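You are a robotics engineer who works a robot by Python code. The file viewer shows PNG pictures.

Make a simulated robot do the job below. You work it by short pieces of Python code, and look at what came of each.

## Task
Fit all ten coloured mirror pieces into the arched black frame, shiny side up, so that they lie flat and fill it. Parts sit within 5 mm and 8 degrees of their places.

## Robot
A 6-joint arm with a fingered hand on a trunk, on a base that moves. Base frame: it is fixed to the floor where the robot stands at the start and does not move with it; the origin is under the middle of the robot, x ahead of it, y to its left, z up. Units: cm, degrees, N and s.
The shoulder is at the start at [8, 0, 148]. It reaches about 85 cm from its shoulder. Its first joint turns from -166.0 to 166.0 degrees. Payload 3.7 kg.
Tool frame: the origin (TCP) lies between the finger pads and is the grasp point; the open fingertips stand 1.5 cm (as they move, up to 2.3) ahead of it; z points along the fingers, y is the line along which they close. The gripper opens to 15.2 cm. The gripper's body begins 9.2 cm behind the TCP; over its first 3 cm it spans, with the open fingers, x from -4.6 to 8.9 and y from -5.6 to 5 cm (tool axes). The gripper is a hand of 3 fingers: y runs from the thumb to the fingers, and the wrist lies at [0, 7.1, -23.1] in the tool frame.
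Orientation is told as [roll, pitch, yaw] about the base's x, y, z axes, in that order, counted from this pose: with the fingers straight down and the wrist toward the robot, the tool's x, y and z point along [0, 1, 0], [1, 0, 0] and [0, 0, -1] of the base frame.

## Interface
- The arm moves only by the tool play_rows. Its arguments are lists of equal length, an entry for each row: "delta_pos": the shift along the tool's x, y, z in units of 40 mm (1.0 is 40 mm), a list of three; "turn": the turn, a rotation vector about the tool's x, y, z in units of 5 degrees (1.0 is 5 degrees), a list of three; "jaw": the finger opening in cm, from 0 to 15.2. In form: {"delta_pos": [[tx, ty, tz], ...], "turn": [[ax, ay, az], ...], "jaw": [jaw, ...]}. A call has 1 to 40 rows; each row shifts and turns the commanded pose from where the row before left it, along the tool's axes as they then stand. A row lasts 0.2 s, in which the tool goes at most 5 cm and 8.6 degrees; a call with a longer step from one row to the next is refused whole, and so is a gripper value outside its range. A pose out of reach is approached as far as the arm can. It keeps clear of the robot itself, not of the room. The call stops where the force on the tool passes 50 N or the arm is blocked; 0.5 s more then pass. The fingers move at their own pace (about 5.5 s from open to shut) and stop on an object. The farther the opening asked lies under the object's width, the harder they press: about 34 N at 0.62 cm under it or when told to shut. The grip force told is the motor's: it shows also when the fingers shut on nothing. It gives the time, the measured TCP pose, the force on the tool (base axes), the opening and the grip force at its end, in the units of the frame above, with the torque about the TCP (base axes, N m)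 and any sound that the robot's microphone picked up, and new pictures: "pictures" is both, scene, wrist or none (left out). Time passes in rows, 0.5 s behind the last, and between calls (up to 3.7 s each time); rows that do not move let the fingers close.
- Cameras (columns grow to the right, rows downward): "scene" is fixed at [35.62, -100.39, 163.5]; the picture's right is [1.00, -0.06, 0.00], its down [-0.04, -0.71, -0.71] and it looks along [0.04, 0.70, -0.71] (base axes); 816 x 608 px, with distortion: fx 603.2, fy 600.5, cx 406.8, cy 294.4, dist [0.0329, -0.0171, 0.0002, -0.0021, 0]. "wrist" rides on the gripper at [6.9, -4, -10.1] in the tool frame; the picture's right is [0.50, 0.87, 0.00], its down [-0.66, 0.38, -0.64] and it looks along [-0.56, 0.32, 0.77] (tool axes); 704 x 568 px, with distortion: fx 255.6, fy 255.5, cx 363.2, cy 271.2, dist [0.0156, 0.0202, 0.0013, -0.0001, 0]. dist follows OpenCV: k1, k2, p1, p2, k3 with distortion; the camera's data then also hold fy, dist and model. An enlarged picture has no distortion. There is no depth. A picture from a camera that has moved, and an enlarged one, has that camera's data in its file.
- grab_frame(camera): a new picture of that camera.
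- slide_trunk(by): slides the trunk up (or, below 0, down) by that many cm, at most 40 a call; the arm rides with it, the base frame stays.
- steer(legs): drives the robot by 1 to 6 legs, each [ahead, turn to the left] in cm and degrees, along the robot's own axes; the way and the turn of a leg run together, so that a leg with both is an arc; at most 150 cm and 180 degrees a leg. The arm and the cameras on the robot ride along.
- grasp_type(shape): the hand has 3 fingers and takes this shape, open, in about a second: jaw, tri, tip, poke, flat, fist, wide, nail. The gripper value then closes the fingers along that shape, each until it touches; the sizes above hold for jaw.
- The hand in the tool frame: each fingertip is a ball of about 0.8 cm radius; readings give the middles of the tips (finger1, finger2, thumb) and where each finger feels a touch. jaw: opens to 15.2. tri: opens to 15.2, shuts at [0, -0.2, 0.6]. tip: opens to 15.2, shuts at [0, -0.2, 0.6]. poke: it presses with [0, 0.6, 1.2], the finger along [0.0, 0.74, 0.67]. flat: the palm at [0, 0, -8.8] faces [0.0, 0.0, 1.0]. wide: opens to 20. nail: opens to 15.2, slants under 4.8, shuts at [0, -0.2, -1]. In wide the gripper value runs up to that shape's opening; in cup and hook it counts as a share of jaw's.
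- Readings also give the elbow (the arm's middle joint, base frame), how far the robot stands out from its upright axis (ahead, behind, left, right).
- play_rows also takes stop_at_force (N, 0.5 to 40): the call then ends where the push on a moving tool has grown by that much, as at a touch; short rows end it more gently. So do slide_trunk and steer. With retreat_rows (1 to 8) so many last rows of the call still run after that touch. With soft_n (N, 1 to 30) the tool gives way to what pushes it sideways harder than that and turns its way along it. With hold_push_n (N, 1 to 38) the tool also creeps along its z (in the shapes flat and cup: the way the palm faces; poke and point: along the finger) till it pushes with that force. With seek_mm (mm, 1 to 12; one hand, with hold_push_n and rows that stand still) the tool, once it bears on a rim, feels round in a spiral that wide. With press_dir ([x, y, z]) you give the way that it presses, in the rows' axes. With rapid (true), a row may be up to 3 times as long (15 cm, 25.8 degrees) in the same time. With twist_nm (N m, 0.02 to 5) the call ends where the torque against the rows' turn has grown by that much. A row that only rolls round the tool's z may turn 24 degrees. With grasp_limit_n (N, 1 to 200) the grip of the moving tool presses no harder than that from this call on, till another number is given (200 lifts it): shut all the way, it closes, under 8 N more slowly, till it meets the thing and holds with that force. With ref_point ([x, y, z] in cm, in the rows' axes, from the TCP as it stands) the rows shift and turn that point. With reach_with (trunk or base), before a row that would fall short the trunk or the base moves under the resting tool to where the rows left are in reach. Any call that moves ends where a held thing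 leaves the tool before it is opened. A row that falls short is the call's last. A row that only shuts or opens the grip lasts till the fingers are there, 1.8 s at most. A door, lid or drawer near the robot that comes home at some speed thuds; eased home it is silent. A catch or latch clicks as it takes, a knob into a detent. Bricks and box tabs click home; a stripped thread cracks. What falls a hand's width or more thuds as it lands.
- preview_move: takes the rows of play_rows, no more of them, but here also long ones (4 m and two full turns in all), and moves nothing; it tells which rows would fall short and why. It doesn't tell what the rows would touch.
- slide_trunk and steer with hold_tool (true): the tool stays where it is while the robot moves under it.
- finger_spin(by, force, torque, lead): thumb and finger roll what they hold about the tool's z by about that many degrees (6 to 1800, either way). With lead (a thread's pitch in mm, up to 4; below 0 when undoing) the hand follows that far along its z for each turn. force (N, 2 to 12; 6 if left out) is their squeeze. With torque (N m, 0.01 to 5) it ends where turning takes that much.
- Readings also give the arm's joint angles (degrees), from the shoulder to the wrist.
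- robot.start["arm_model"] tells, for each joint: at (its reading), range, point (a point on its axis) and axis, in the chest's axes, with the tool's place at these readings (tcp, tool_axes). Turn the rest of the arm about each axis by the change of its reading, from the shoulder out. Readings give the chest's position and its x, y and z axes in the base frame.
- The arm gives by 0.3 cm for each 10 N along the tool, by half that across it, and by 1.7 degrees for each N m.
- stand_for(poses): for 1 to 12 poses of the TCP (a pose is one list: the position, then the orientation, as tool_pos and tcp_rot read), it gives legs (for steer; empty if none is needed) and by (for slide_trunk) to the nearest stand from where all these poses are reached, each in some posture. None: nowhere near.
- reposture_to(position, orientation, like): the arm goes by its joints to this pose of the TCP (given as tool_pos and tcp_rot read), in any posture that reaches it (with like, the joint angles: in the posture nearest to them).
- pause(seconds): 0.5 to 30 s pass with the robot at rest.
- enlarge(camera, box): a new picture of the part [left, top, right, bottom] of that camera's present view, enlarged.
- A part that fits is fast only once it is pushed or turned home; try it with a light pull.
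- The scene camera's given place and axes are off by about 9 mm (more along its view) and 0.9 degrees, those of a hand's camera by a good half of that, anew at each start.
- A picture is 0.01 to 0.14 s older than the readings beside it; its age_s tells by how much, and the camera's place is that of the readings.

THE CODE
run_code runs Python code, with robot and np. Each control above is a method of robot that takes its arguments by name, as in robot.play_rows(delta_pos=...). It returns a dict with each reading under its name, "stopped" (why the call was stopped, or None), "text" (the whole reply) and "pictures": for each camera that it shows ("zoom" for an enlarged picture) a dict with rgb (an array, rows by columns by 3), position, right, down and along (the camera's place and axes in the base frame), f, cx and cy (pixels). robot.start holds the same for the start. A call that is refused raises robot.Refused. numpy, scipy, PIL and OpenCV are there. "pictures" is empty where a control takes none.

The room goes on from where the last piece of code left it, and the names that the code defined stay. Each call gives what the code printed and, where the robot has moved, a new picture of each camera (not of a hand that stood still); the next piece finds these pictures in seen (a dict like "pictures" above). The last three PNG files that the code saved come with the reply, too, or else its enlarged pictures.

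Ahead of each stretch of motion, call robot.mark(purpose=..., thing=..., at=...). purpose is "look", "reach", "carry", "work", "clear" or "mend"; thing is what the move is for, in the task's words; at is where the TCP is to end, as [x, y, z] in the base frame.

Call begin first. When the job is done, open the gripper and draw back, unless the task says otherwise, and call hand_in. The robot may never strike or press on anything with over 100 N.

Request:
begin()

```text
The code runs in /workdir/runs/start0.
time_s: 0.0
tool_pos: [1.38, -47.81, 109.54]
tcp_rot: [0.0, -0.1, 0.0]
ft_force: [-0.1, 0.1, 0.3]
ft_torque: [0.04, 0.0, 0.03]
gripper_width: 15.19
finger_force: 0.1
shape: jaw
fingertips: [[7.3, 4.2, 0.64], [-7.28, 4.19, 0.66], [0.04, -8.43, 0.63]]
joint angles: [89.4, 36.9, 0.0, 82.3, -44.0, -112.3, -109.4]
elbow: [8.3, -23.48, 122.73]
trunk travel left (down, up): [-84.0, 0.0]
robot x, y, heading: [-0.18, 0.0, 0.1]
stands out: [26.8, 26.8, 30.4, 56.4]
chest position: [-0.06, -0.03, 147.87]
chest axes: [[1.0, 0.0, 0.0], [0.0, 1.0, 0.0002], [0.0, -0.0002, 1.0]]
at 0 s; pictures: scene, wrist
```

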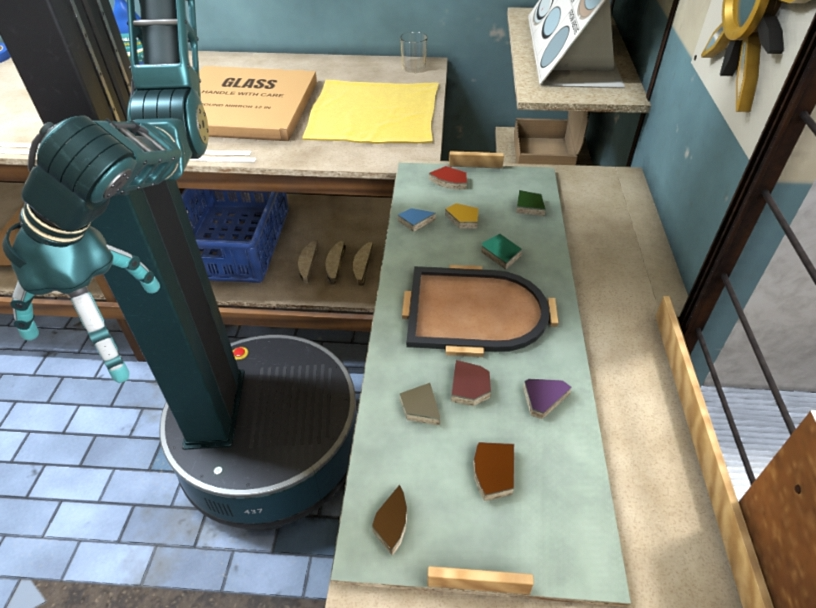

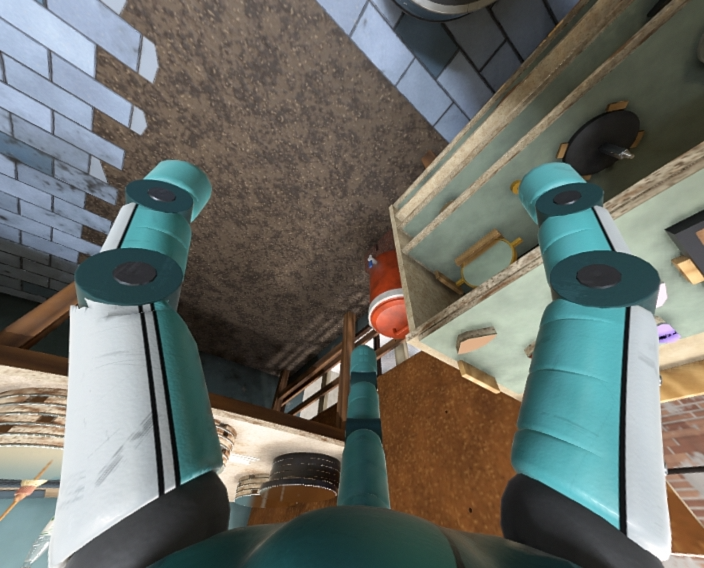

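```python
import json, cv2
from PIL import Image
s=robot.start
for k,v in s.items():
    if k not in('pictures','text'): print(k,v)
for c,p in s['pictures'].items():
    print(c,{k:(v if k!='rgb' else v.shape) for k,v in p.items()})
Z={}
for name,box in dict(far=[390,145,560,272],frame=[395,245,565,372],near=[385,335,585,484]).items():
    r=robot.enlarge(camera='scene',box=box)
    p=r['pictures']['zoom']; Z[name]=p
    print(name,{k:(v if k!='rgb' else v.shape) for k,v in p.items()})
    Image.fromarray(p['rgb']).save(name+'.png')
```

```text
stopped None
time_s 0.0
tool_pos [1.38, -47.81, 109.54]
tcp_rot [0.0, -0.1, 0.0]
ft_force [-0.1, 0.1, 0.3]
ft_torque [0.04, 0.0, 0.03]
gripper_width 15.19
finger_force 0.1
shape jaw
fingertips [[7.3, 4.2, 0.64], [-7.28, 4.19, 0.66], [0.04, -8.43, 0.63]]
joint angles [89.4, 36.9, 0.0, 82.3, -44.0, -112.3, -109.4]
elbow [8.3, -23.48, 122.73]
trunk travel left (down, up) [-84.0, 0.0]
robot x, y, heading [-0.18, 0.0, 0.1]
stands out [26.8, 26.8, 30.4, 56.4]
chest position [-0.06, -0.03, 147.87]
chest axes [[1.0, 0.0, 0.0], [0.0, 1.0, 0.0002], [0.0, -0.0002, 1.0]]
arm_model {'at': [89.44, 36.95, 0.0, 82.31, -44.01, -112.32, -109.42], 'range': [[-164.0, 164.0], [-66.0, 124.0], [0.0, 0.0], [2.0, 147.0], [-164.0, 164.0], [-115.0, 55.0], [-172.0, 172.0]], 'point': [[8.0, 0.03, 9.83], [8.0, 0.02, 0.01], [8.06, -6.13, -8.18], [8.23, -23.29, -25.16], [8.32, -32.31, -24.12], [8.47, -47.84, -15.43], [3.97, -47.84, -20.79]], 'axis': [[0.0, -0.0002, -1.0], [-1.0, -0.0098, 0.0], [0.0, 0.0, 0.0], [-1.0, -0.0098, 0.0], [0.0086, -0.8723, 0.4888], [-0.7225, 0.3326, 0.6062], [-0.6428, -0.0002, -0.766]], 'slides': [False, False, False, False, False, False, False], 'tcp': [1.4, -47.84, -38.48], 'tool_axes': [[0.0, 1.0, -0.0003], [1.0, 0.0, 0.0], [0.0, -0.0003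, -1.0]]}
scene {'position': array([  35.62, -100.39,  163.5 ]), 'right': array([ 0.9982, -0.0605,  0.    ]), 'down': array([-0.0428, -0.7066, -0.7063]), 'along': array([ 0.0427,  0.705 , -0.7079]), 'f': 603.2, 'cx': 406.8, 'cy': 294.4, 'fy': 600.5, 'dist': array([ 0.0329, -0.0171,  0.0002, -0.0021,  0.    ]), 'model': 'radial', 'age_s': 0.103, 'rgb': (608, 816, 3)}
wrist {'position': array([ -2.45, -40.99, 119.59]), 'right': array([ 8.657e-01,  5.006e-01, -2.000e-04]), 'down': array([ 0.3831, -0.6622,  0.6439]), 'along': array([ 0.3222, -0.5576, -0.765 ]), 'f': 255.6, 'cx': 363.2, 'cy': 271.2, 'fy': 255.5, 'dist': array([ 0.0156,  0.0202,  0.0013, -0.0001,  0.    ]), 'model': 'radial', 'age_s': 0.105, 'rgb': (568, 704, 3)}
far {'position': array([  35.62, -100.39,  163.5 ]), 'right': array([ 0.9982, -0.0605,  0.    ]), 'down': array([-0.0428, -0.7066, -0.7063]), 'along': array([ 0.0427,  0.705 , -0.7079]), 'f': 2869.4, 'cx': 83.6, 'cy': 712.6, 'age_s': 0.103, 'rgb': (606, 816, 3)}
frame {'position': array([  35.62, -100.39,  163.5 ]), 'right': array([ 0.9982, -0.0605,  0.    ]), 'down': array([-0.0428, -0.7066, -0.7063]), 'along': array([ 0.0427,  0.705 , -0.7079]), 'f': 2865.7, 'cx': 60.3, 'cy': 235.5, 'age_s': 0.103, 'rgb': (606, 816, 3)}
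near {'position': array([  35.62, -100.39,  163.5 ]), 'right': array([ 0.9982, -0.0605,  0.    ]), 'down': array([-0.0428, -0.7066, -0.7063]), 'along': array([ 0.0427,  0.705 , -0.7079]), 'f': 2449.2, 'cx': 90.6, 'cy': -165.3, 'age_s': 0.103, 'rgb': (606, 816, 3)}
at 0 s; pictures: far.png, frame.png, near.png
```

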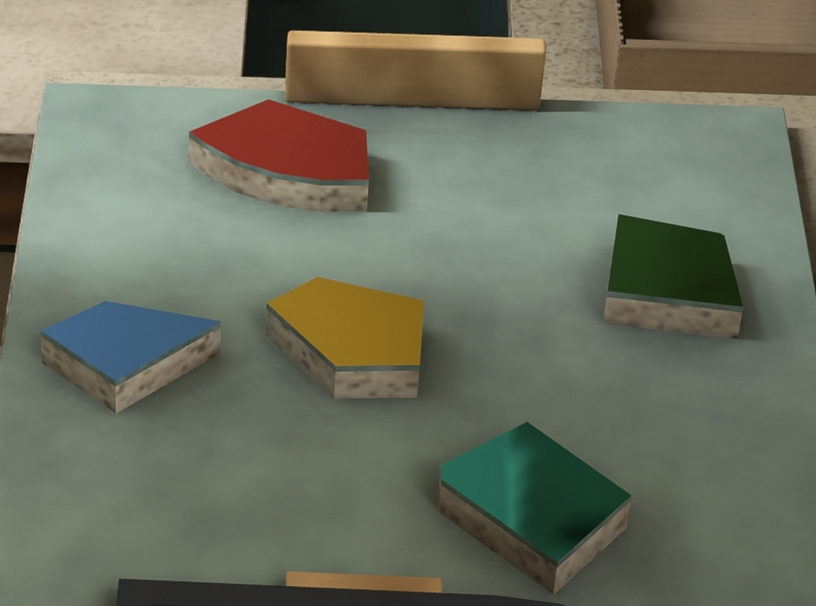

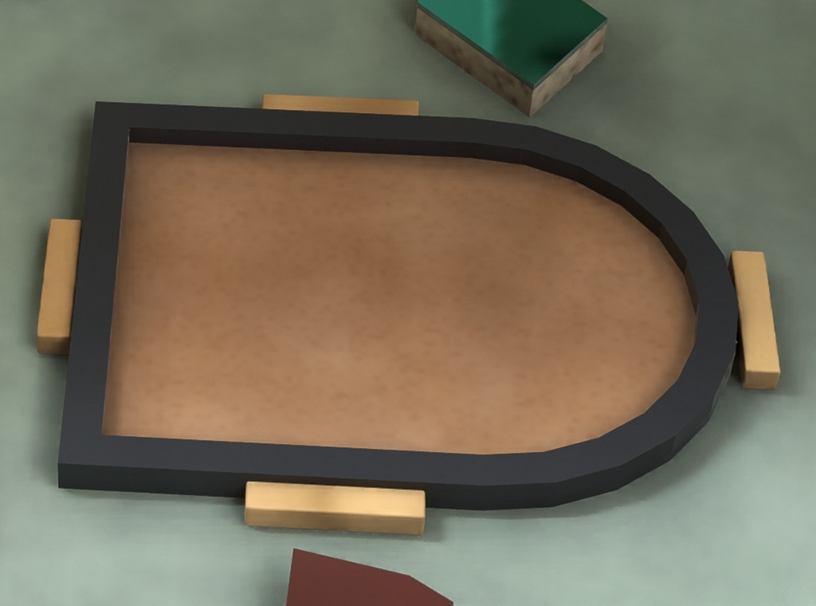

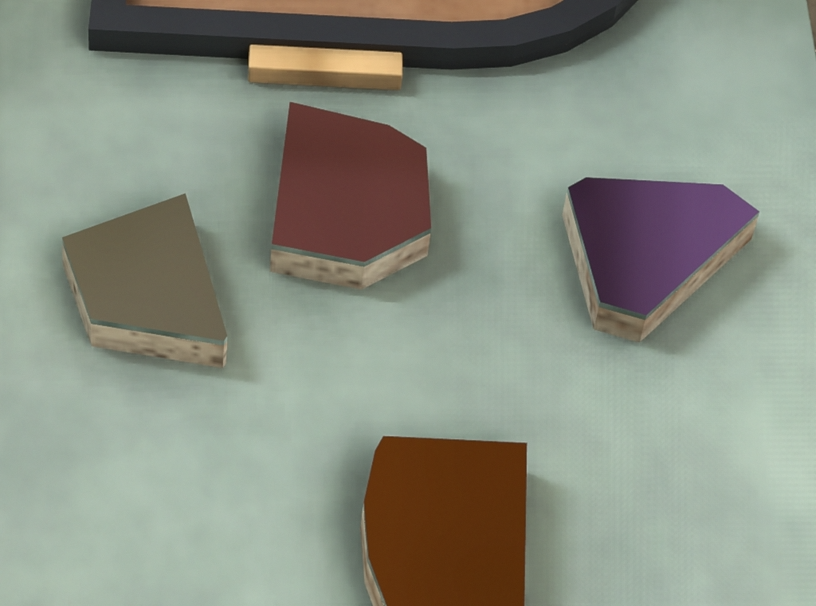

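```python
cent=dict(red=(449,177),dgreen=(531,203),blue=(417,218),yellow=(463,215),teal=(502,250),maroon=(471,382),grey=(420,403),purple=(547,396),orange=(494,470),brown=(391,519))
for n,(u,v) in cent.items():
    r=robot.enlarge(camera='scene',box=[u-56,v-42,u+56,v+42])
    Z[n]=r['pictures']['zoom']
    Image.fromarray(Z[n]['rgb']).save('z_'+n+'.png')
    print(n,Z[n]['f'],Z[n]['cx'],Z[n]['cy'],Z[n]['rgb'].shape)
r=robot.enlarge(camera='wrist',box=[400,250,560,410]); Z['w1']=r['pictures']['zoom'];Image.fromarray(Z['w1']['rgb']).save('w1.png')
r=robot.enlarge(camera='wrist',box=[584,170,704,370]); Z['w2']=r['pictures']['zoom'];Image.fromarray(Z['w2']['rgb']).save('w2.png')
```

```text
red 4342.4 104.2 1150.2 (606, 816, 3)
dgreen 4338.1 -484.7 962.1 (606, 816, 3)
blue 4333.8 334.5 853.8 (606, 816, 3)
yellow 4333.8 4.3 875.2 (606, 816, 3)
teal 4329.6 -275.2 622.8 (606, 816, 3)
maroon 4338.1 -53.8 -329.2 (606, 816, 3)
grey 4342.4 312.8 -481.3 (606, 816, 3)
purple 4338.1 -599.1 -429.5 (606, 816, 3)
orange 4359.6 -221.7 -967.7 (606, 816, 3)
brown 4372.6 521.1 -1324.5 (606, 816, 3)
at 0 s; pictures: z_brown.png, w1.png, w2.png
```

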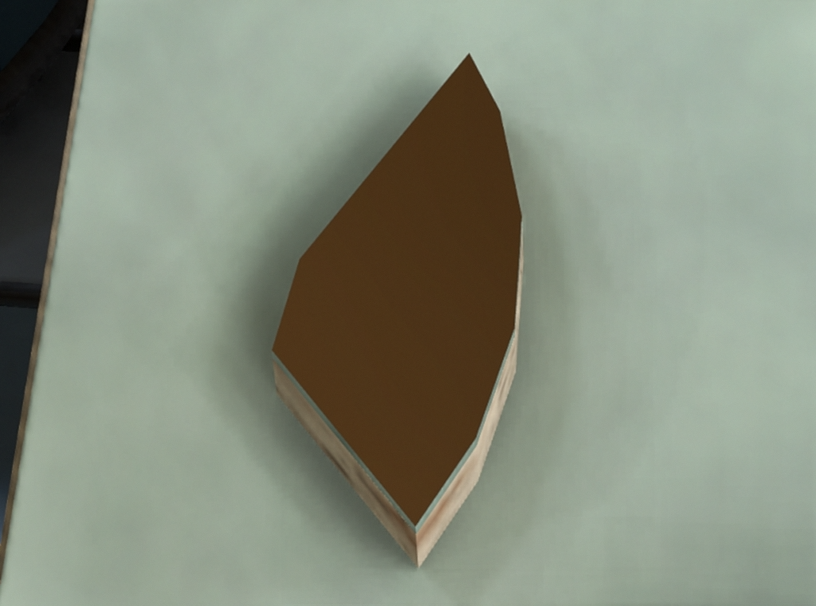

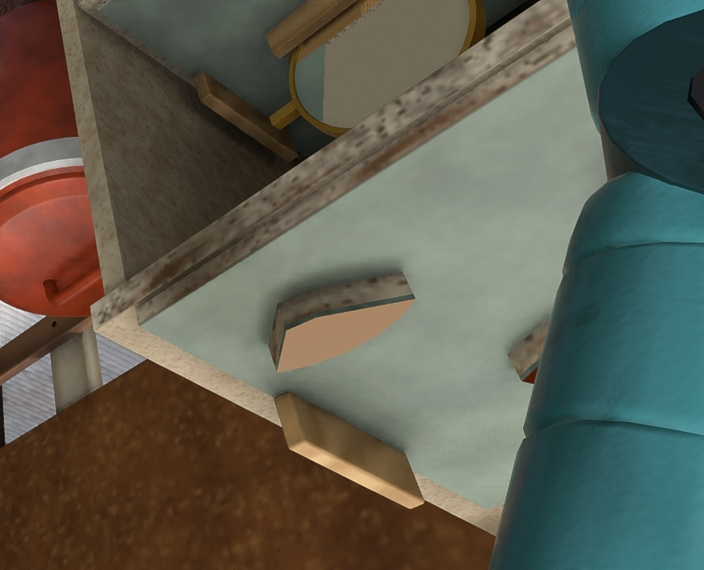

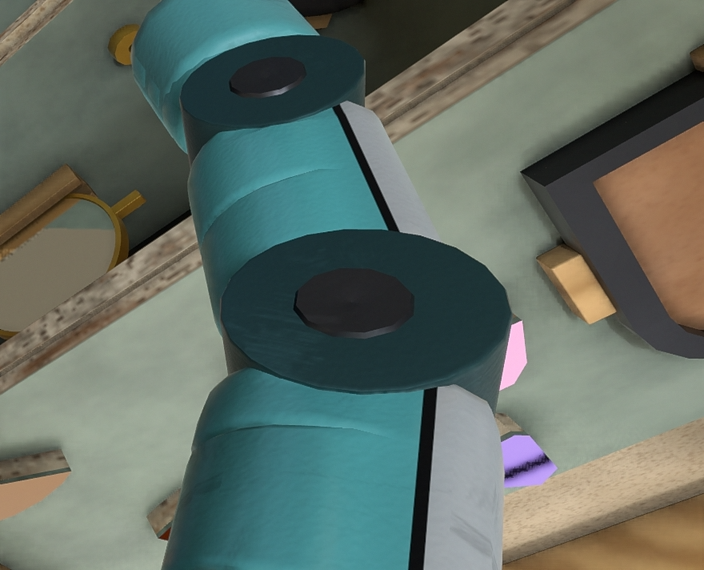

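```python
def ray(p,uv):
    uv=np.atleast_2d(np.array(uv,float))
    if 'dist' in p and p.get('dist') is not None:
        K=np.array([[p['f'],0,p['cx']],[0,p['fy'],p['cy']],[0,0,1]])
        n=cv2.undistortPoints(uv.reshape(-1,1,2),K,np.array(p['dist'])).reshape(-1,2)
    else:
        n=(uv-[p['cx'],p['cy']])/p['f']
    d=n[:,:1]*p['right']+n[:,1:]*p['down']+p['along']
    return d/np.linalg.norm(d,axis=1,keepdims=True)
def onz(p,uv,z):
    d=ray(p,uv); o=np.array(p['position'])
    return o+d*((z-o[2])/d[:,2:3])
def tri(obs):
    A=np.zeros((3,3));b=np.zeros(3)
    for p,uv in obs:
        d=ray(p,uv)[0];M=np.eye(3)-np.outer(d,d);A+=M;b+=M@p['position']
    X=np.linalg.solve(A,b)
    return X,[np.linalg.norm(np.cross(X-p['position'],ray(p,uv)[0])) for p,uv in obs]
for a,b in [((469,53),(414,298)),((416,524),(277,372)),((273,350),(286,331)),((300,259),(314,318))]:
    print(tri([(Z['brown'],a),(Z['w1'],b)]))
for a,b in [((59,462),(546,186)),((103,434),(594,181)),((59,487),(521,172))]:
    print(tri([(Z['frame'],a),(Z['w2'],b)]))
ims=[Z[n]['rgb'] for n in cent]
```

```text
(array([ 37.23679247, -62.4989201 ,  91.25631647]), [np.float64(0.4298395831887608), np.float64(0.4298395831887436)])
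(array([ 35.92904763, -70.87410139,  91.35884269]), [np.float64(0.37776936600079186), np.float64(0.3777693660007936)])
(array([ 33.64713337, -67.78979594,  91.32712093]), [np.float64(0.38418745881922467), np.float64(0.3841874588192322)])
(array([ 34.12350009, -66.21979534,  91.30652415]), [np.float64(0.366412847931112), np.float64(0.36641284793110934)])
(array([ 39.57590623, -37.73488306,  90.74235658]), [np.float64(0.6595698439280778), np.float64(0.6595698439280938)])
(array([ 41.12495455, -36.5511921 ,  90.7261733 ]), [np.float64(0.674160417349899), np.float64(0.6741604173498893)])
(array([ 39.58170096, -37.77537799,  89.49094388]), [np.float64(0.6610898713669878), np.float64(0.6610898713669673)])
at 0 s; pictures: none, as the robot has not moved
```

View /workdir/runs/start0/z_red.png

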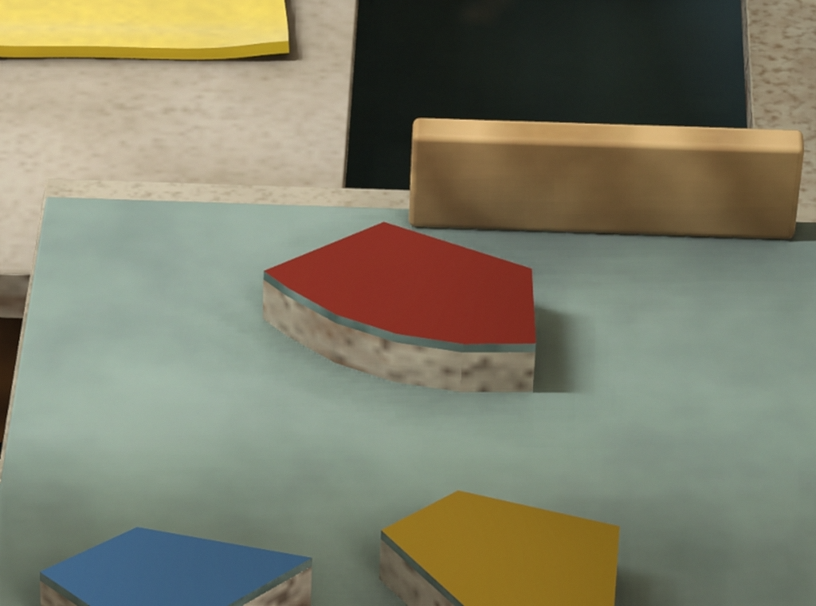

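View /workdir/runs/start0/z_dgreen.png

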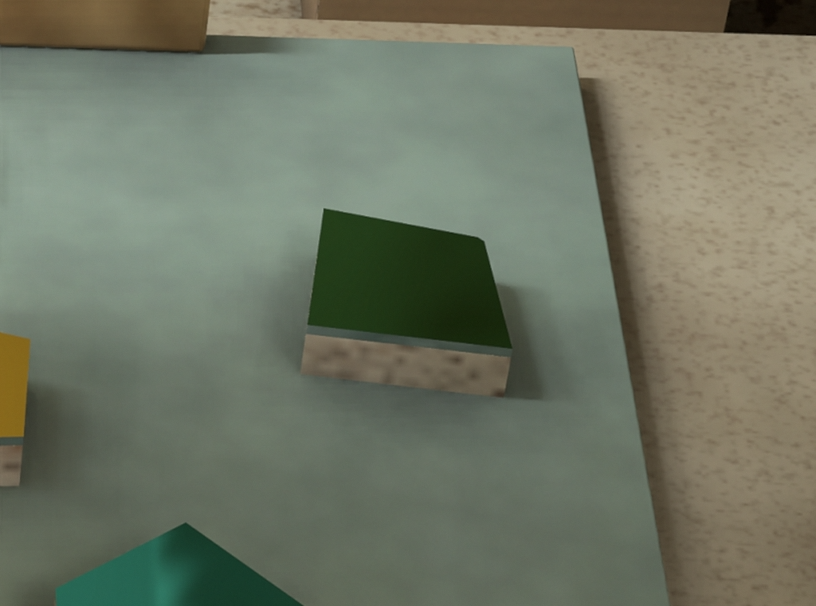

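View /workdir/runs/start0/z_blue.png

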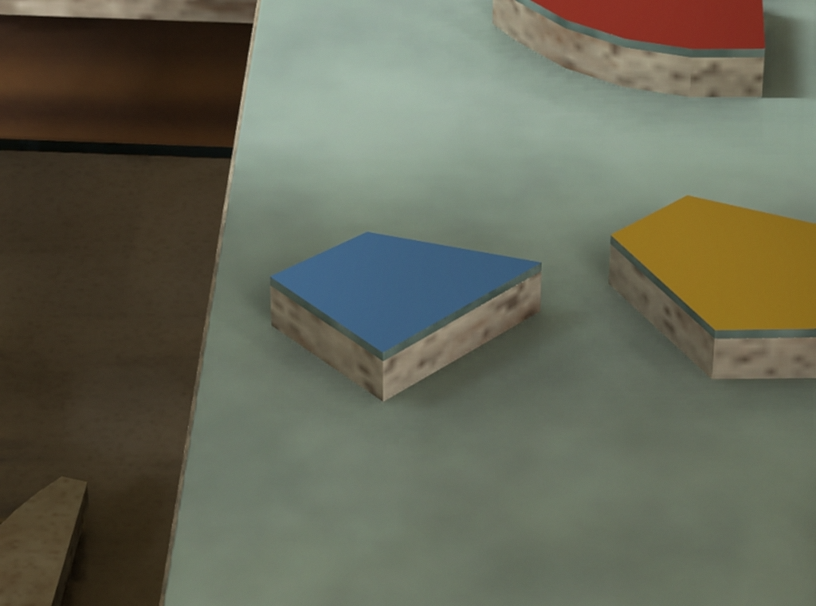

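View /workdir/runs/start0/z_yellow.png

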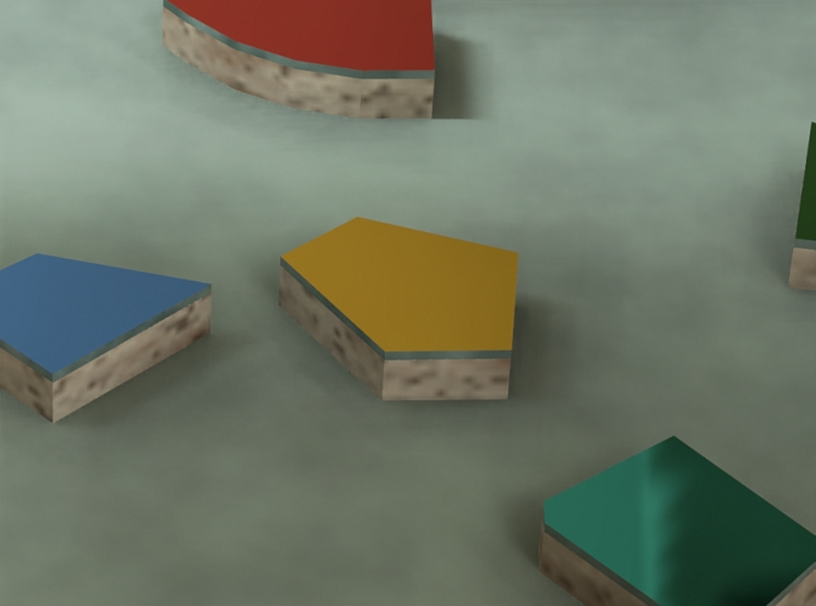

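View /workdir/runs/start0/z_teal.png

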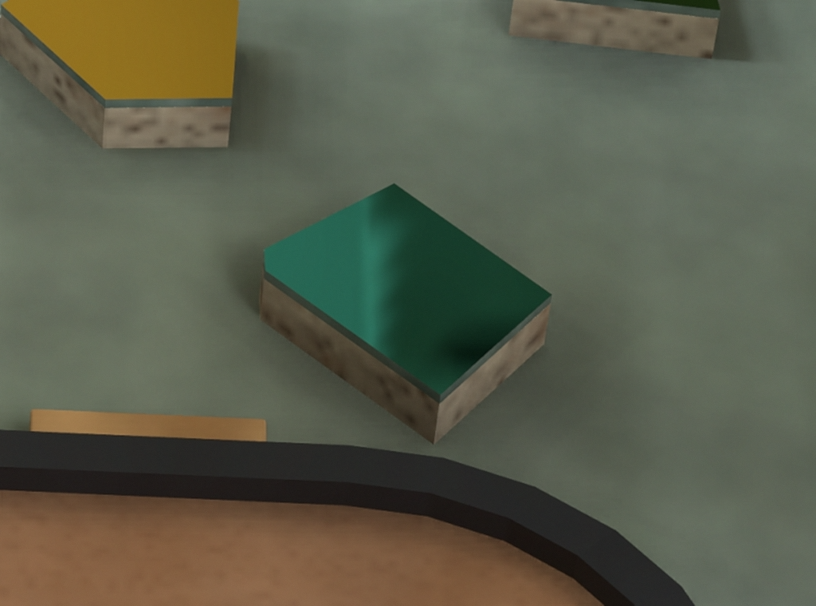

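View /workdir/runs/start0/z_maroon.png

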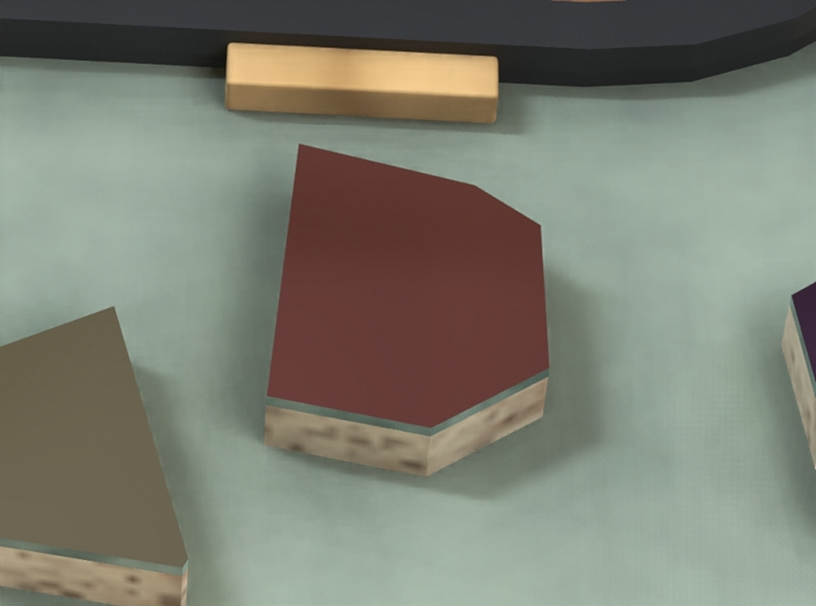

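View /workdir/runs/start0/z_grey.png

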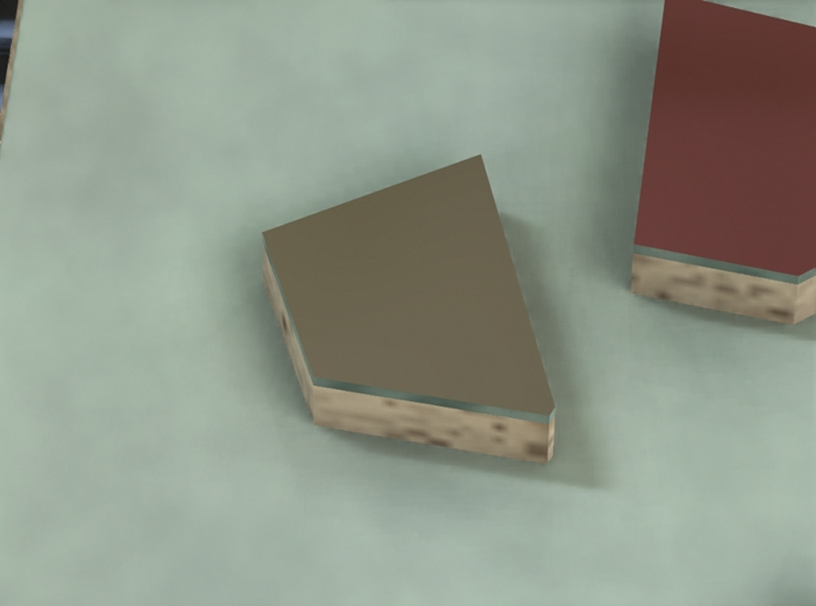

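View /workdir/runs/start0/z_purple.png

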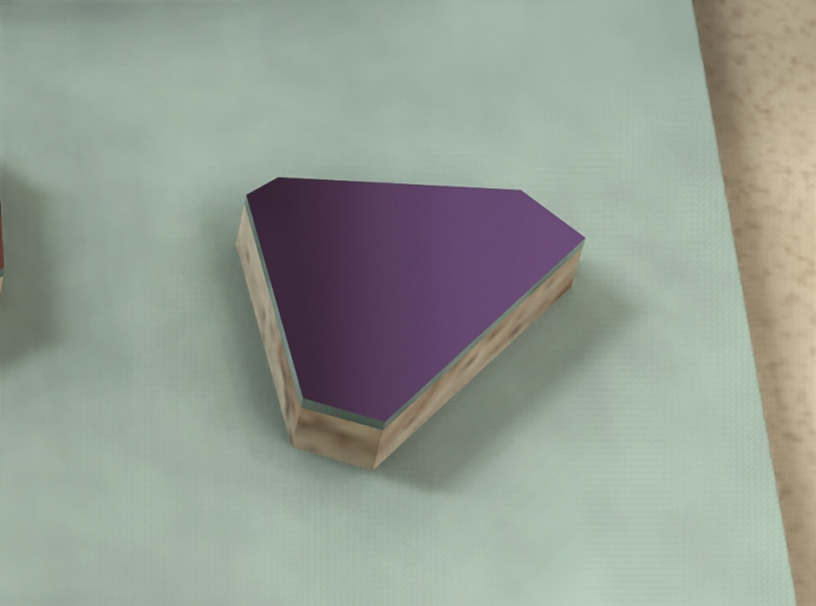

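View /workdir/runs/start0/z_orange.png

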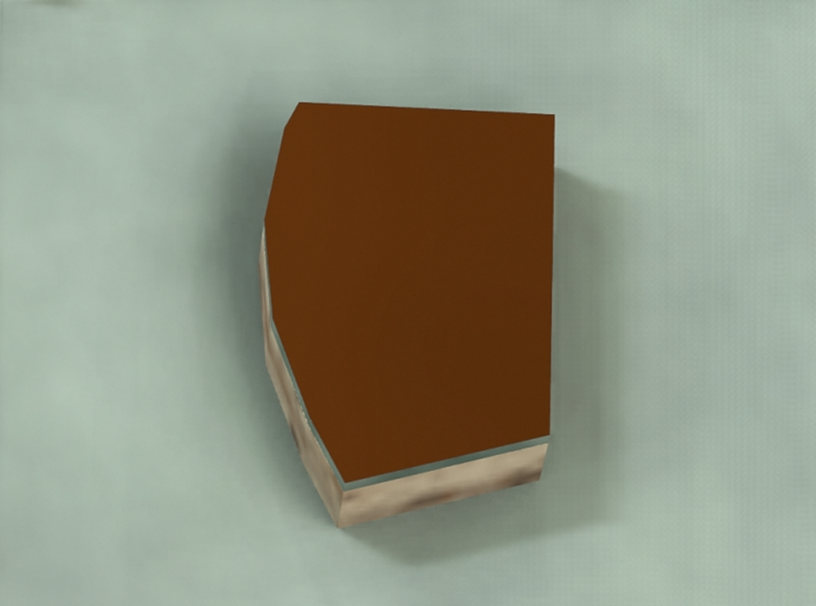

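```python
from scipy import ndimage as ndi
PX=dict(
red=[(264,271),(384,222),(532,268),(535,343),(466,344),(395,333),(331,313),(279,284)],
dgreen=[(324,208),(478,237),(484,241),(512,348),(308,324)],
blue=[(271,277),(367,232),(541,262),(384,353)],
yellow=[(281,257),(357,217),(518,252),(511,350),(385,351)],
teal=[(265,249),(394,183),(551,294),(440,395),(264,271)],
maroon=[(299,144),(475,185),(541,225),(549,368),(432,427),(267,396)],
grey=[(262,233),(481,154),(555,407),(550,413),(314,378)],
purple=[(246,195),(278,177),(521,190),(585,237),(385,422),(303,399)],
orange=[(299,102),(555,114),(550,434),(345,483),(308,416),(272,318),(265,220),(285,127)],
brown=[(469,53),(500,110),(522,216),(514,329),(476,438),(416,524),(273,350),(300,259)])
def refine(img,pts,R=4,closed=True):
    im=img.astype(float); pts=np.array(pts,float); n=len(pts); lines=[]
    for i in range(n):
        a,b=pts[i],pts[(i+1)%n]; L=np.linalg.norm(b-a); t=(b-a)/L; nn=np.array([t[1],-t[0]])
        if nn@(a-pts.mean(0))<0: nn=-nn
        if L<14: lines.append((nn,nn@a)); continue
        ss=np.linspace(4,L-4,max(4,int(L/3))); o=np.arange(-R,R+.01,.25); Q=[]
        for s_ in ss:
            P=a+t*s_+o[:,None]*nn
            v=np.mean([np.stack([ndi.map_coordinates(im[...,c],[P[:,1]+k*t[1],P[:,0]+k*t[0]],order=1) for c in range(3)],1) for k in(-1,0,1)],0)
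            ci,co=v[:3].mean(0),v[-3:].mean(0); dd=co-ci
            if dd@dd<100: continue
            al=np.clip((v-ci)@dd/(dd@dd),0,1)
            j=np.argmax(al>.5)
            if j==0: continue
            off=o[j-1]+.25*(.5-al[j-1])/(al[j]-al[j-1])
            Q.append((s_,off))
        Q=np.array(Q)
        if len(Q)<3: lines.append((nn,nn@a)); continue
        w=np.ones(len(Q))
        for it in range(5):
            c=np.polyfit(Q[:,0],Q[:,1],1,w=w); r=Q[:,1]-np.polyval(c,Q[:,0]); w=1/np.sqrt(1+(r/.3)**2)
        a2=a+nn*c[1]; b2=b+nn*np.polyval(c,L); t2=(b2-a2)/np.linalg.norm(b2-a2); n2=np.array([t2[1],-t2[0]])
        lines.append((n2,n2@a2))
    out=[]
    for i in range(n):
        (n1,d1),(n2,d2)=lines[i-1],lines[i]
        A=np.array([n1,n2,[.05,0],[0,.05]]);bb=np.array([d1,d2,.05*pts[i][0],.05*pts[i][1]])
        out.append(np.linalg.lstsq(A,bb,rcond=None)[0])
    return np.array(out)
PXR={n:refine(Z[n]['rgb'],PX[n],R=3) for n in PX}
def area(P): return .5*np.sum(P[:,0]*np.roll(P[:,1],-1)-P[:,1]*np.roll(P[:,0],-1))
def cen(P):
    c=P[:,0]*np.roll(P[:,1],-1)-P[:,1]*np.roll(P[:,0],-1)
    return ((P+np.roll(P,-1,0))*c[:,None]).sum(0)/(3*c.sum())
for n in PXR: PXR[n]=PXR[n][::-1].copy()
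POLY={n:onz(Z[n],PXR[n],91.3)[:,:2] for n in PX}
def desc(P):
    e=np.roll(P,-1,0)-P; L=np.linalg.norm(e,axis=1); a=np.degrees(np.arctan2(e[:,1],e[:,0])); ia=180-((a-np.roll(a,1)+180)%360-180)
    return ' '.join('<%d:%.0f> %.2f'%(i,x,l) for i,(x,l) in enumerate(zip(ia,L)))
for n,P in POLY.items(): print(n,round(area(P),1),cen(P).round(1),desc(P))
print(sum(area(P) for P in POLY.values()))
for nm,box in dict(fl=[398,260,498,360],fr=[468,260,568,360]).items():
    Z[nm]=robot.enlarge(camera='scene',box=box)['pictures']['zoom']
    im=Z[nm]['rgb']; print(im.shape)
    Image.fromarray((255*(im/255.)**.6).astype(np.uint8)).save(nm+'.png')
```

```text
red 32.3 [51.3  6.7] <0:172> 2.12 <1:164> 2.00 <2:165> 1.99 <3:164> 2.08 <4:93> 3.83 <5:118> 4.91 <6:114> 4.48 <7:89> 0.89
dgreen 26.7 [66.3 -3.2] <0:89> 5.57 <1:79> 4.98 <2:144> 0.23 <3:145> 4.40 <4:84> 5.62
blue 19.8 [43.  -6.8] <0:91> 5.87 <1:58> 4.95 <2:127> 3.32 <3:85> 4.49
yellow 27.0 [52.5 -6.5] <0:121> 3.41 <1:98> 4.34 <2:104> 4.63 <3:120> 2.86 <4:98> 4.93
teal 31.2 [ 58.1 -17.3] <0:137> 6.17 <1:80> 5.04 <2:101> 5.68 <3:92> 4.51 <4:130> 0.84
maroon 32.0 [ 48.3 -47. ] <0:94> 3.34 <1:136> 2.90 <2:123> 3.63 <3:127> 1.66 <4:158> 3.80 <5:82> 6.56
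grey 23.2 [ 40.7 -50.3] <0:118> 4.67 <1:116> 0.22 <2:131> 6.23 <3:78> 4.89 <4:97> 3.60
purple 26.0 [ 58.8 -49.8] <0:115> 1.63 <1:117> 6.53 <2:90> 1.63 <3:136> 4.96 <4:144> 0.85 <5:117> 4.98
orange 34.4 [ 49.6 -61. ] <0:165> 2.02 <1:165> 1.89 <2:165> 2.02 <3:172> 1.35 <4:99> 3.82 <5:112> 6.49 <6:85> 4.78 <7:117> 0.64
brown 20.4 [ 35.8 -67.2] <0:157> 1.65 <1:126> 3.85 <2:74> 1.78 <3:165> 1.98 <4:165> 1.97 <5:165> 1.97 <6:165> 1.23 <7:64> 4.76
272.8502804473506
(606, 816, 3)
(606, 816, 3)
at 0 s; pictures: fl.png, fr.png
```

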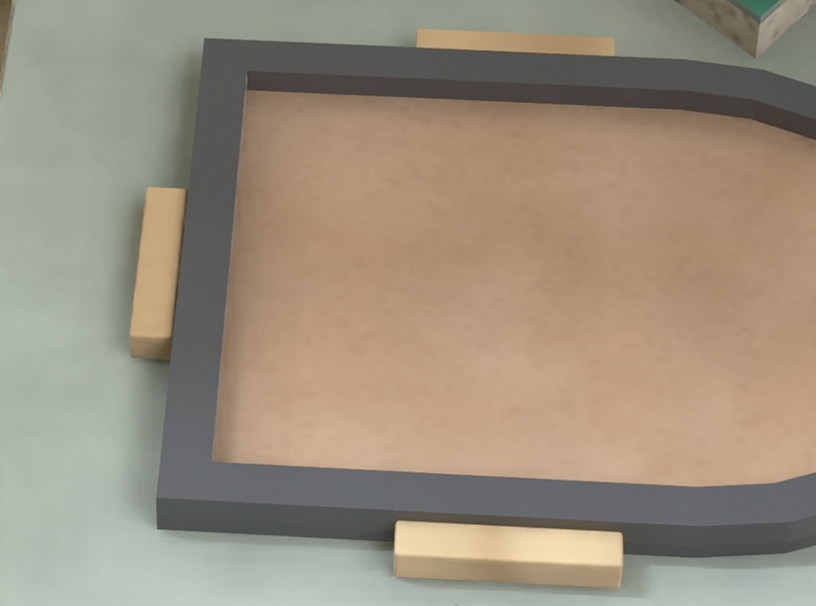

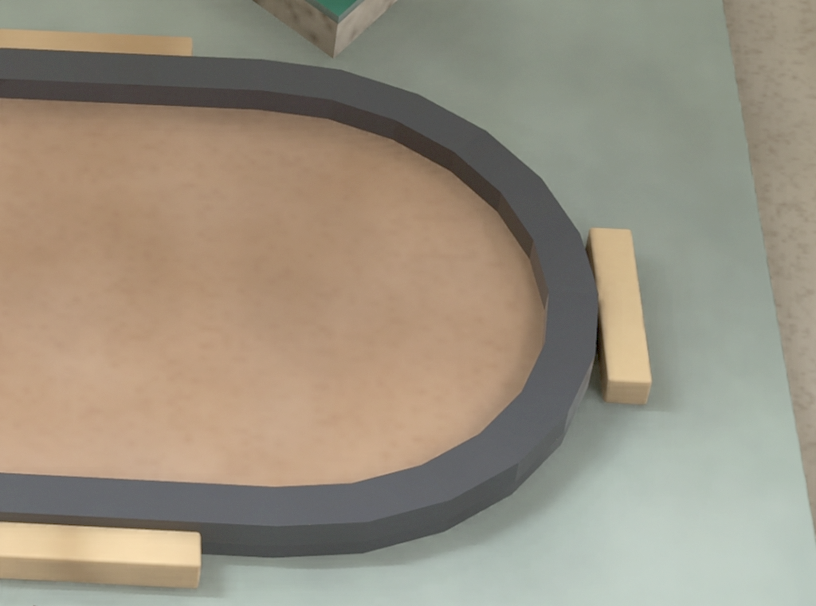

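```python
def proj(p,X):
    X=np.atleast_2d(np.array(X,float))-p['position']
    x=X@p['right'];y=X@p['down'];z=X@p['along'];x=x/z;y=y/z
    if 'dist' in p and p.get('dist') is not None:
        k1,k2,p1,p2,k3=p['dist'];r2=x*x+y*y;g=1+k1*r2+k2*r2**2+k3*r2**3
        x,y=x*g+2*p1*x*y+p2*(r2+2*x*x),y*g+p1*(r2+2*y*y)+2*p2*x*y
        return np.stack([x*p['f']+p['cx'],y*p['fy']+p['cy']],1)
    return np.stack([x*p['f']+p['cx'],y*p['f']+p['cy']],1)
def height(p,top,bot,z):
    X=onz(p,top,z)[0]; hs=np.linspace(0,4,801)
    uv=proj(p,X-hs[:,None]*[0,0,1]); return hs[np.argmin(np.linalg.norm(uv-bot,axis=1))]
for n,t,b in [('red',(535,343),(533,392)),('dgreen',(512,348),(504,397)),('blue',(384,353),(383,402)),('yellow',(511,350),(508,399)),('teal',(440,395),(435,444)),('maroon',(432,427),(428,476)),('grey',(550,413),(549,462)),('purple',(385,422),(373,470)),('orange',(345,483),(339,528)),('brown',(416,524),(418,569))]:
    print(n,height(Z[n],t,b,91.3))
print('frame',height(Z['fl'],(157,497),(157,528),90.7),height(Z['fl'],(247,71),(247,90.5),90.7),height(Z['fr'],(328,98),(326,118),90.7))
FRPX=[('fl',(212,461))]+[('fr',q) for q in [(254,89),(328,98),(395,120),(455,154),(502,194),(534,242),(548,294),(543,346),(521,393),(479,434),(421,465),(353,483),(276,486)][::-1]]+[('fl',(247,71))]
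FR=np.array([onz(Z[k],q,90.7)[0,:2] for k,q in FRPX]); print(FR.round(2),area(FR),desc(FR))
COL=dict(red=(200,40,30),dgreen=(30,90,20),blue=(60,110,190),yellow=(210,170,30),teal=(30,150,120),maroon=(130,60,60),grey=(130,120,100),purple=(120,70,150),orange=(170,80,10),brown=(100,65,30))
def draw(polys,fn,org,sc=30,size=(900,700),extra=None,frame=None):
    im=np.full((size[1],size[0],3),255,np.uint8)
    T=lambda P:np.round(np.stack([(np.atleast_2d(P)[:,0]-org[0])*sc,size[1]-(np.atleast_2d(P)[:,1]-org[1])*sc],1)).astype(np.int32)
    if frame is not None: cv2.polylines(im,[T(frame)],True,(0,0,0),1,cv2.LINE_AA)
    for n,P in polys.items():
        cv2.fillPoly(im,[T(P)],COL[n],cv2.LINE_AA)
    for n,P in polys.items():
        c=cen(P)
        for i,q in enumerate(P): cv2.putText(im,str(i),tuple(int(x) for x in T(q+(c-q)*.15)[0]+[-4,4]),0,.4,(255,255,255),1,cv2.LINE_AA)
        cv2.putText(im,n,tuple(int(x) for x in T(c)[0]-[20,0]),0,.45,(0,0,0),1,cv2.LINE_AA)
    if extra: extra(im,T)
    Image.fromarray(im).save(fn)
draw({n:P-cen(P)+[5+9*(i%4),5+9*(i//4)] for i,(n,P) in enumerate(POLY.items())},'pieces.png',(0,0),sc=27,size=(1020,760))
```

```text
red 1.695
dgreen 1.665
blue 1.67
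yellow 1.665
teal 1.6400000000000001
maroon 1.69
grey 1.72
purple 1.67
orange 1.685
brown 1.845
frame 1.26 0.785 0.795
[[ 40.83 -37.39]
 [ 53.51 -39.03]
 [ 55.55 -39.05]
 [ 57.45 -38.54]
 [ 59.2  -37.55]
 [ 60.63 -36.17]
 [ 61.59 -34.5 ]
 [ 62.15 -32.58]
 [ 62.2  -30.57]
 [ 61.7  -28.63]
 [ 60.7  -26.94]
 [ 59.24 -25.43]
 [ 57.47 -24.4 ]
 [ 55.38 -23.89]
 [ 42.92 -22.36]] 285.51644927498904 <0:89> 12.79 <1:173> 2.04 <2:164> 1.97 <3:166> 2.01 <4:165> 1.99 <5:164> 1.92 <6:166> 2.00 <7:165> 2.01 <8:164> 2.00 <9:164> 1.97 <10:167> 2.09 <11:164> 2.06 <12:163> 2.15 <13:173> 12.55 <14:91> 15.18
at 0 s; pictures: pieces.png
```

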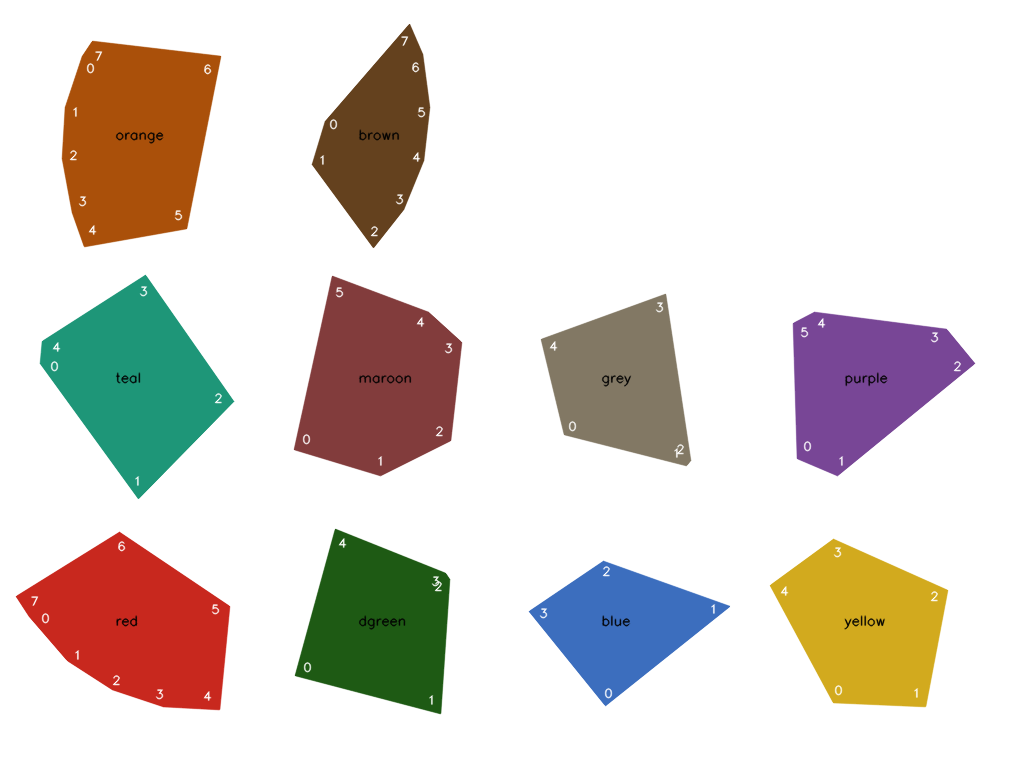

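```python
from scipy.optimize import least_squares, minimize
from scipy.spatial.transform import Rotation as Rot
NAMES=list(PX)
MATCH=[('red',4,'brown',1),('red',5,'purple',3),('red',6,'teal',3),('teal',4,'purple',4),('teal',0,'grey',2),('teal',1,'dgreen',1),('dgreen',3,'yellow',1),('yellow',2,'grey',0),('yellow',3,'maroon',1),('yellow',4,'blue',1),('blue',2,'maroon',0),('maroon',2,'grey',4),('maroon',3,'purple',0),('maroon',4,'orange',4),('orange',5,'purple',1),('orange',6,'brown',7),('brown',0,'purple',2),('purple',5,'grey',3)]
# frame edges: 0 near side,1..12 arch,13 far side,14 base
WALL=[('dgreen',0,0),('dgreen',4,14),('teal',2,0),('red',7,0),('red',0,1),('red',1,2),('red',2,3),('red',3,4),('brown',2,5),('brown',3,6),('brown',4,7),('brown',5,8),('brown',6,9),('orange',7,9),('orange',0,10),('orange',1,11),('orange',2,12),('orange',3,13),('maroon',5,13),('blue',3,13),('blue',0,14),('yellow',0,14)]
def R2(a): return np.array([[np.cos(a),-np.sin(a)],[np.sin(a),np.cos(a)]])
def framepoly(L,R):
    a=np.radians(np.arange(-90,91,15)); return np.vstack([[0,-R],np.stack([L+R*np.cos(a),R*np.sin(a)],1),[0,R]])
def camfix(p,dr,dp):
    q=dict(p); M=Rot.from_rotvec(dr).as_matrix()
    for k in('right','down','along'): q[k]=M@p[k]
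    q['position']=p['position']+dp; return q
def edge(P,i):
    a,b=P[i],P[(i+1)%len(P)]; t=(b-a)/np.linalg.norm(b-a); return a,b,t,np.array([t[1],-t[0]])
def rigid(A,B):
    a,b=A.mean(0),B.mean(0);H=(A-a).T@(B-b);th=np.arctan2(H[0,1]-H[1,0],H[0,0]+H[1,1]);return th,b-R2(th)@a
F0=framepoly(12.7,7.6); LOC={n:POLY[n]-cen(POLY[n]) for n in NAMES}
pose={}; th,t=rigid(LOC['dgreen'][[0,1]],np.array([F0[0],F0[0]+[5.57,0]])); pose['dgreen']=[*t,th]
app=lambda P,q:P@R2(q[2]).T+np.array(q[:2])
while len(pose)<10:
    for a,i,b,j in sorted(MATCH+[(b,j,a,i) for a,i,b,j in MATCH],key=lambda m:0):
        if a in pose and b not in pose:
            e=edge(app(LOC[a],pose[a]),i); f=edge(LOC[b],j)
            if np.linalg.norm(e[0]-e[1])<3: continue
            th,t=rigid(np.array([f[1],f[0]]),np.array([e[0],e[1]])); pose[b]=[*t,th]
def unpack(x):
    dr=np.array([x[0],x[1],0]); PL={n:onz(camfix(Z[n],dr,0),PXR[n],91.3)[:,:2] for n in NAMES}
    A={n:app(PL[n]-cen(PL[n]),x[9+3*k:12+3*k]) for k,n in enumerate(NAMES)}
    Fm=np.array([onz(camfix(Z[k],dr,0),q,90.87)[0,:2] for k,q in FRPX])
    return PL,A,Fm,framepoly(x[2],x[3])
def res(x):
    PL,A,Fm,F=unpack(x); g,gw=x[7],x[8]; r=list((app(F,x[4:7])-Fm).ravel()*.5)
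    for a,i,b,j in MATCH:
        e=edge(A[a],i);f=edge(A[b],j)
        r+=[(f[1]-e[0])@e[3]-g,(f[0]-e[1])@e[3]-g,.3*((f[0]+f[1]-e[0]-e[1])/2)@e[2]]
    for a,i,j in WALL:
        e=edge(A[a],i);f=edge(F,j); r+=[(f[0]-e[0])@f[3]-gw,(f[0]-e[1])@f[3]-gw]
    return np.array(r)
x0=np.r_[0,0,12.7,7.6,41.9,-29.9,-.127,.1,.1,np.concatenate([pose[n] for n in NAMES])]
so=least_squares(res,x0,loss='soft_l1',f_scale=.03); x=so.x
print(np.degrees(x[:2]),x[2:6],np.degrees(x[6]),'gaps',x[7:9],'rms',so.fun.std())
PL,ASM,Fm,F=unpack(x); FPOSE=x[4:7].copy()
for k,n in enumerate(NAMES): print(n,cen(PL[n]).round(1),'->',app(x[9+3*k:11+3*k],FPOSE).round(1),'turn',round((np.degrees(x[11+3*k]+x[6])+180)%360-180,1))
draw(ASM,'asm.png',(-1,-8.5),sc=42,size=(950,720),frame=F)
```

```text
[0.19331046 0.66123345] [ 12.55078076   7.66384334  41.21358067 -29.66744866] -7.987895701521215 gaps [-0.30276266  0.49518155] rms 1.3177644980322682
red [50.5  7.2] -> [ 55.  -35.8] turn 47.6
dgreen [65.5 -3. ] -> [ 43.5 -34.6] turn 7.4
blue [42.2 -6.2] -> [ 44.4 -25.3] turn -136.4
yellow [51.7 -6.1] -> [ 44.7 -29.6] turn -94.9
teal [ 57.3 -17. ] -> [ 48.8 -35.4] turn -132.9
maroon [ 47.5 -46.7] -> [ 49.7 -26.2] turn -85.6
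grey [ 39.8 -50. ] -> [ 49.  -31.2] turn -106.1
purple [ 58.  -49.6] -> [ 53.7 -31.2] turn 101.6
orange [ 48.8 -60.8] -> [ 55.9 -27.6] turn -117.3
brown [ 35.  -66.9] -> [ 59.  -31.9] turn 6.4
at 0 s; pictures: asm.png
```

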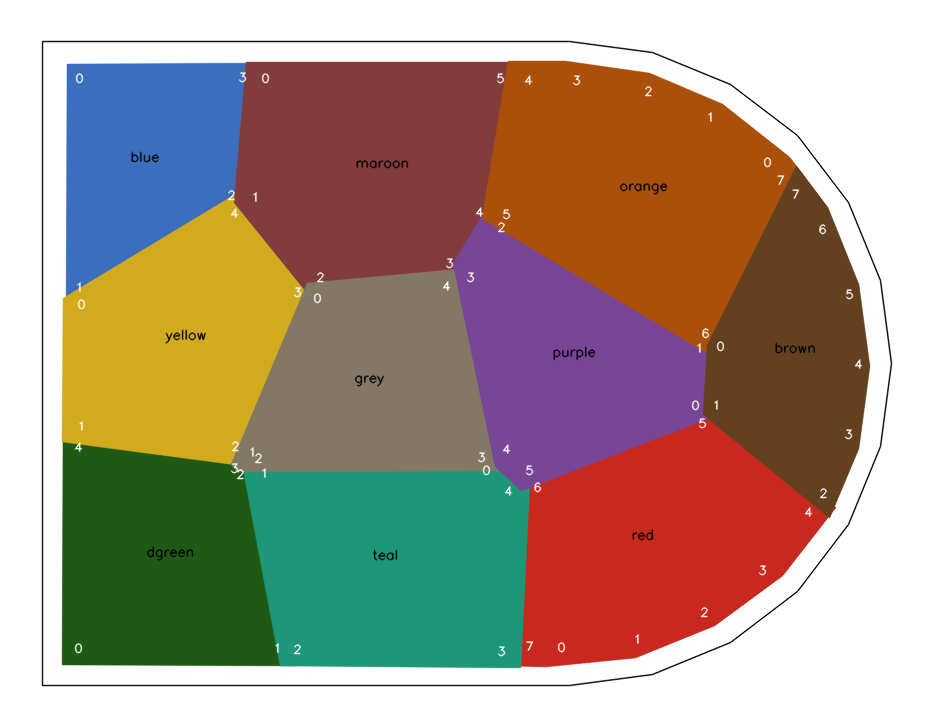

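```python
MATCH=[('red',4,'brown',1),('red',5,'purple',5),('red',6,'teal',3),('teal',4,'purple',4),('teal',0,'grey',2),('teal',1,'dgreen',1),('dgreen',3,'yellow',1),('yellow',2,'grey',0),('yellow',3,'maroon',1),('yellow',4,'blue',1),('blue',2,'maroon',0),('maroon',2,'grey',4),('maroon',3,'purple',2),('maroon',4,'orange',4),('orange',5,'purple',1),('orange',6,'brown',7),('brown',0,'purple',0),('purple',3,'grey',3)]
so=least_squares(res,x,loss='soft_l1',f_scale=.03); x=so.x
print(np.degrees(x[:2]),x[2:6],np.degrees(x[6]),'gaps',x[7:9],'rms',so.fun.std())
PL,ASM,Fm,F=unpack(x); FPOSE=x[4:7].copy(); X1=x.copy()
for k,n in enumerate(NAMES): print(n,cen(PL[n]).round(1),'->',app(x[9+3*k:11+3*k],FPOSE).round(1),'turn',round((np.degrees(x[11+3*k]+x[6])+180)%360-180,1))
draw(ASM,'asm.png',(-1,-8.5),sc=42,size=(950,720),frame=F)

AM=robot.start['arm_model']; JI=[0,1,3,4,5,6]
AP=np.array(AM['point']);AX=np.array(AM['axis']);AT=np.array(AM['at']);RG=np.array(AM['range'])
T0=np.array(AM['tool_axes']).T
def rod(a,t):
    K=np.array([[0,-a[2],a[1]],[a[2],0,-a[0]],[-a[1],a[0],0]]);return np.eye(3)+np.sin(t)*K+(1-np.cos(t))*K@K
def fk(q):
    R=np.eye(3);t=np.zeros(3);ax=[];pt=[]
    for k,j in enumerate(JI):
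        a=AX[j]/np.linalg.norm(AX[j]); ax.append(R@a);pt.append(R@AP[j]+t)
        M=rod(a,np.radians(q[k]-AT[j])); t=t+R@(AP[j]-M@AP[j]); R=R@M
    return R@np.array(AM['tcp'])+t,R@T0,np.array(ax),np.array(pt)
RB=np.array([[0,1,0],[1,0,0],[0,0,-1.]]).T
def Rtool(rpy): return Rot.from_euler('xyz',rpy,degrees=True).as_matrix()@RB
def ik(p,R,q0,it=40):
    q=np.array(q0,float)
    for i in range(it):
        P,Q,ax,pt=fk(q); e=np.r_[p-P,20*Rot.from_matrix(R@Q.T).as_rotvec()]
        if np.linalg.norm(e)<.02: return q,True
        J=np.vstack([np.cross(ax,P-pt).T,20*ax.T])
        d=np.degrees(J.T@np.linalg.solve(J@J.T+.5*np.eye(6),e)); d*=min(1,25/abs(d).max())
        q=np.clip(q+d,RG[JI,0],RG[JI,1])
    return q,False
Q0=AT[JI]; print(fk(Q0)[:2])
```

```text
[0.67476053 0.39079496] [ 12.84909315   7.75592248  41.43513916 -28.38544998] -7.920912660376938 gaps [0.04330367 0.12529899] rms 0.013516174303431182
red [51.   9.3] -> [ 55.8 -35. ] turn 48.7
dgreen [66.2 -1. ] -> [ 43.4 -33.7] turn 7.5
blue [42.6 -4.5] -> [ 44.3 -23.5] turn -136.6
yellow [52.2 -4.3] -> [ 44.6 -28.2] turn -94.8
teal [ 57.9 -15.4] -> [ 49.1 -34.5] turn -132.2
maroon [ 47.9 -45.7] -> [ 50.  -24.4] turn -85.6
grey [ 40.2 -49.1] -> [ 49.3 -29.9] turn -105.1
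purple [ 58.5 -48.6] -> [ 54.3 -30. ] turn 102.5
orange [ 49.2 -60. ] -> [ 56.6 -25.9] turn -116.7
brown [ 35.3 -66.1] -> [ 60.  -30.6] turn 6.7
(array([  1.4 , -47.84, -38.48]), array([[ 0.e+00,  1.e+00,  0.e+00],
       [ 1.e+00,  0.e+00, -3.e-04],
       [-3.e-04,  0.e+00, -1.e+00]]))
at 0 s; pictures: asm.png
```

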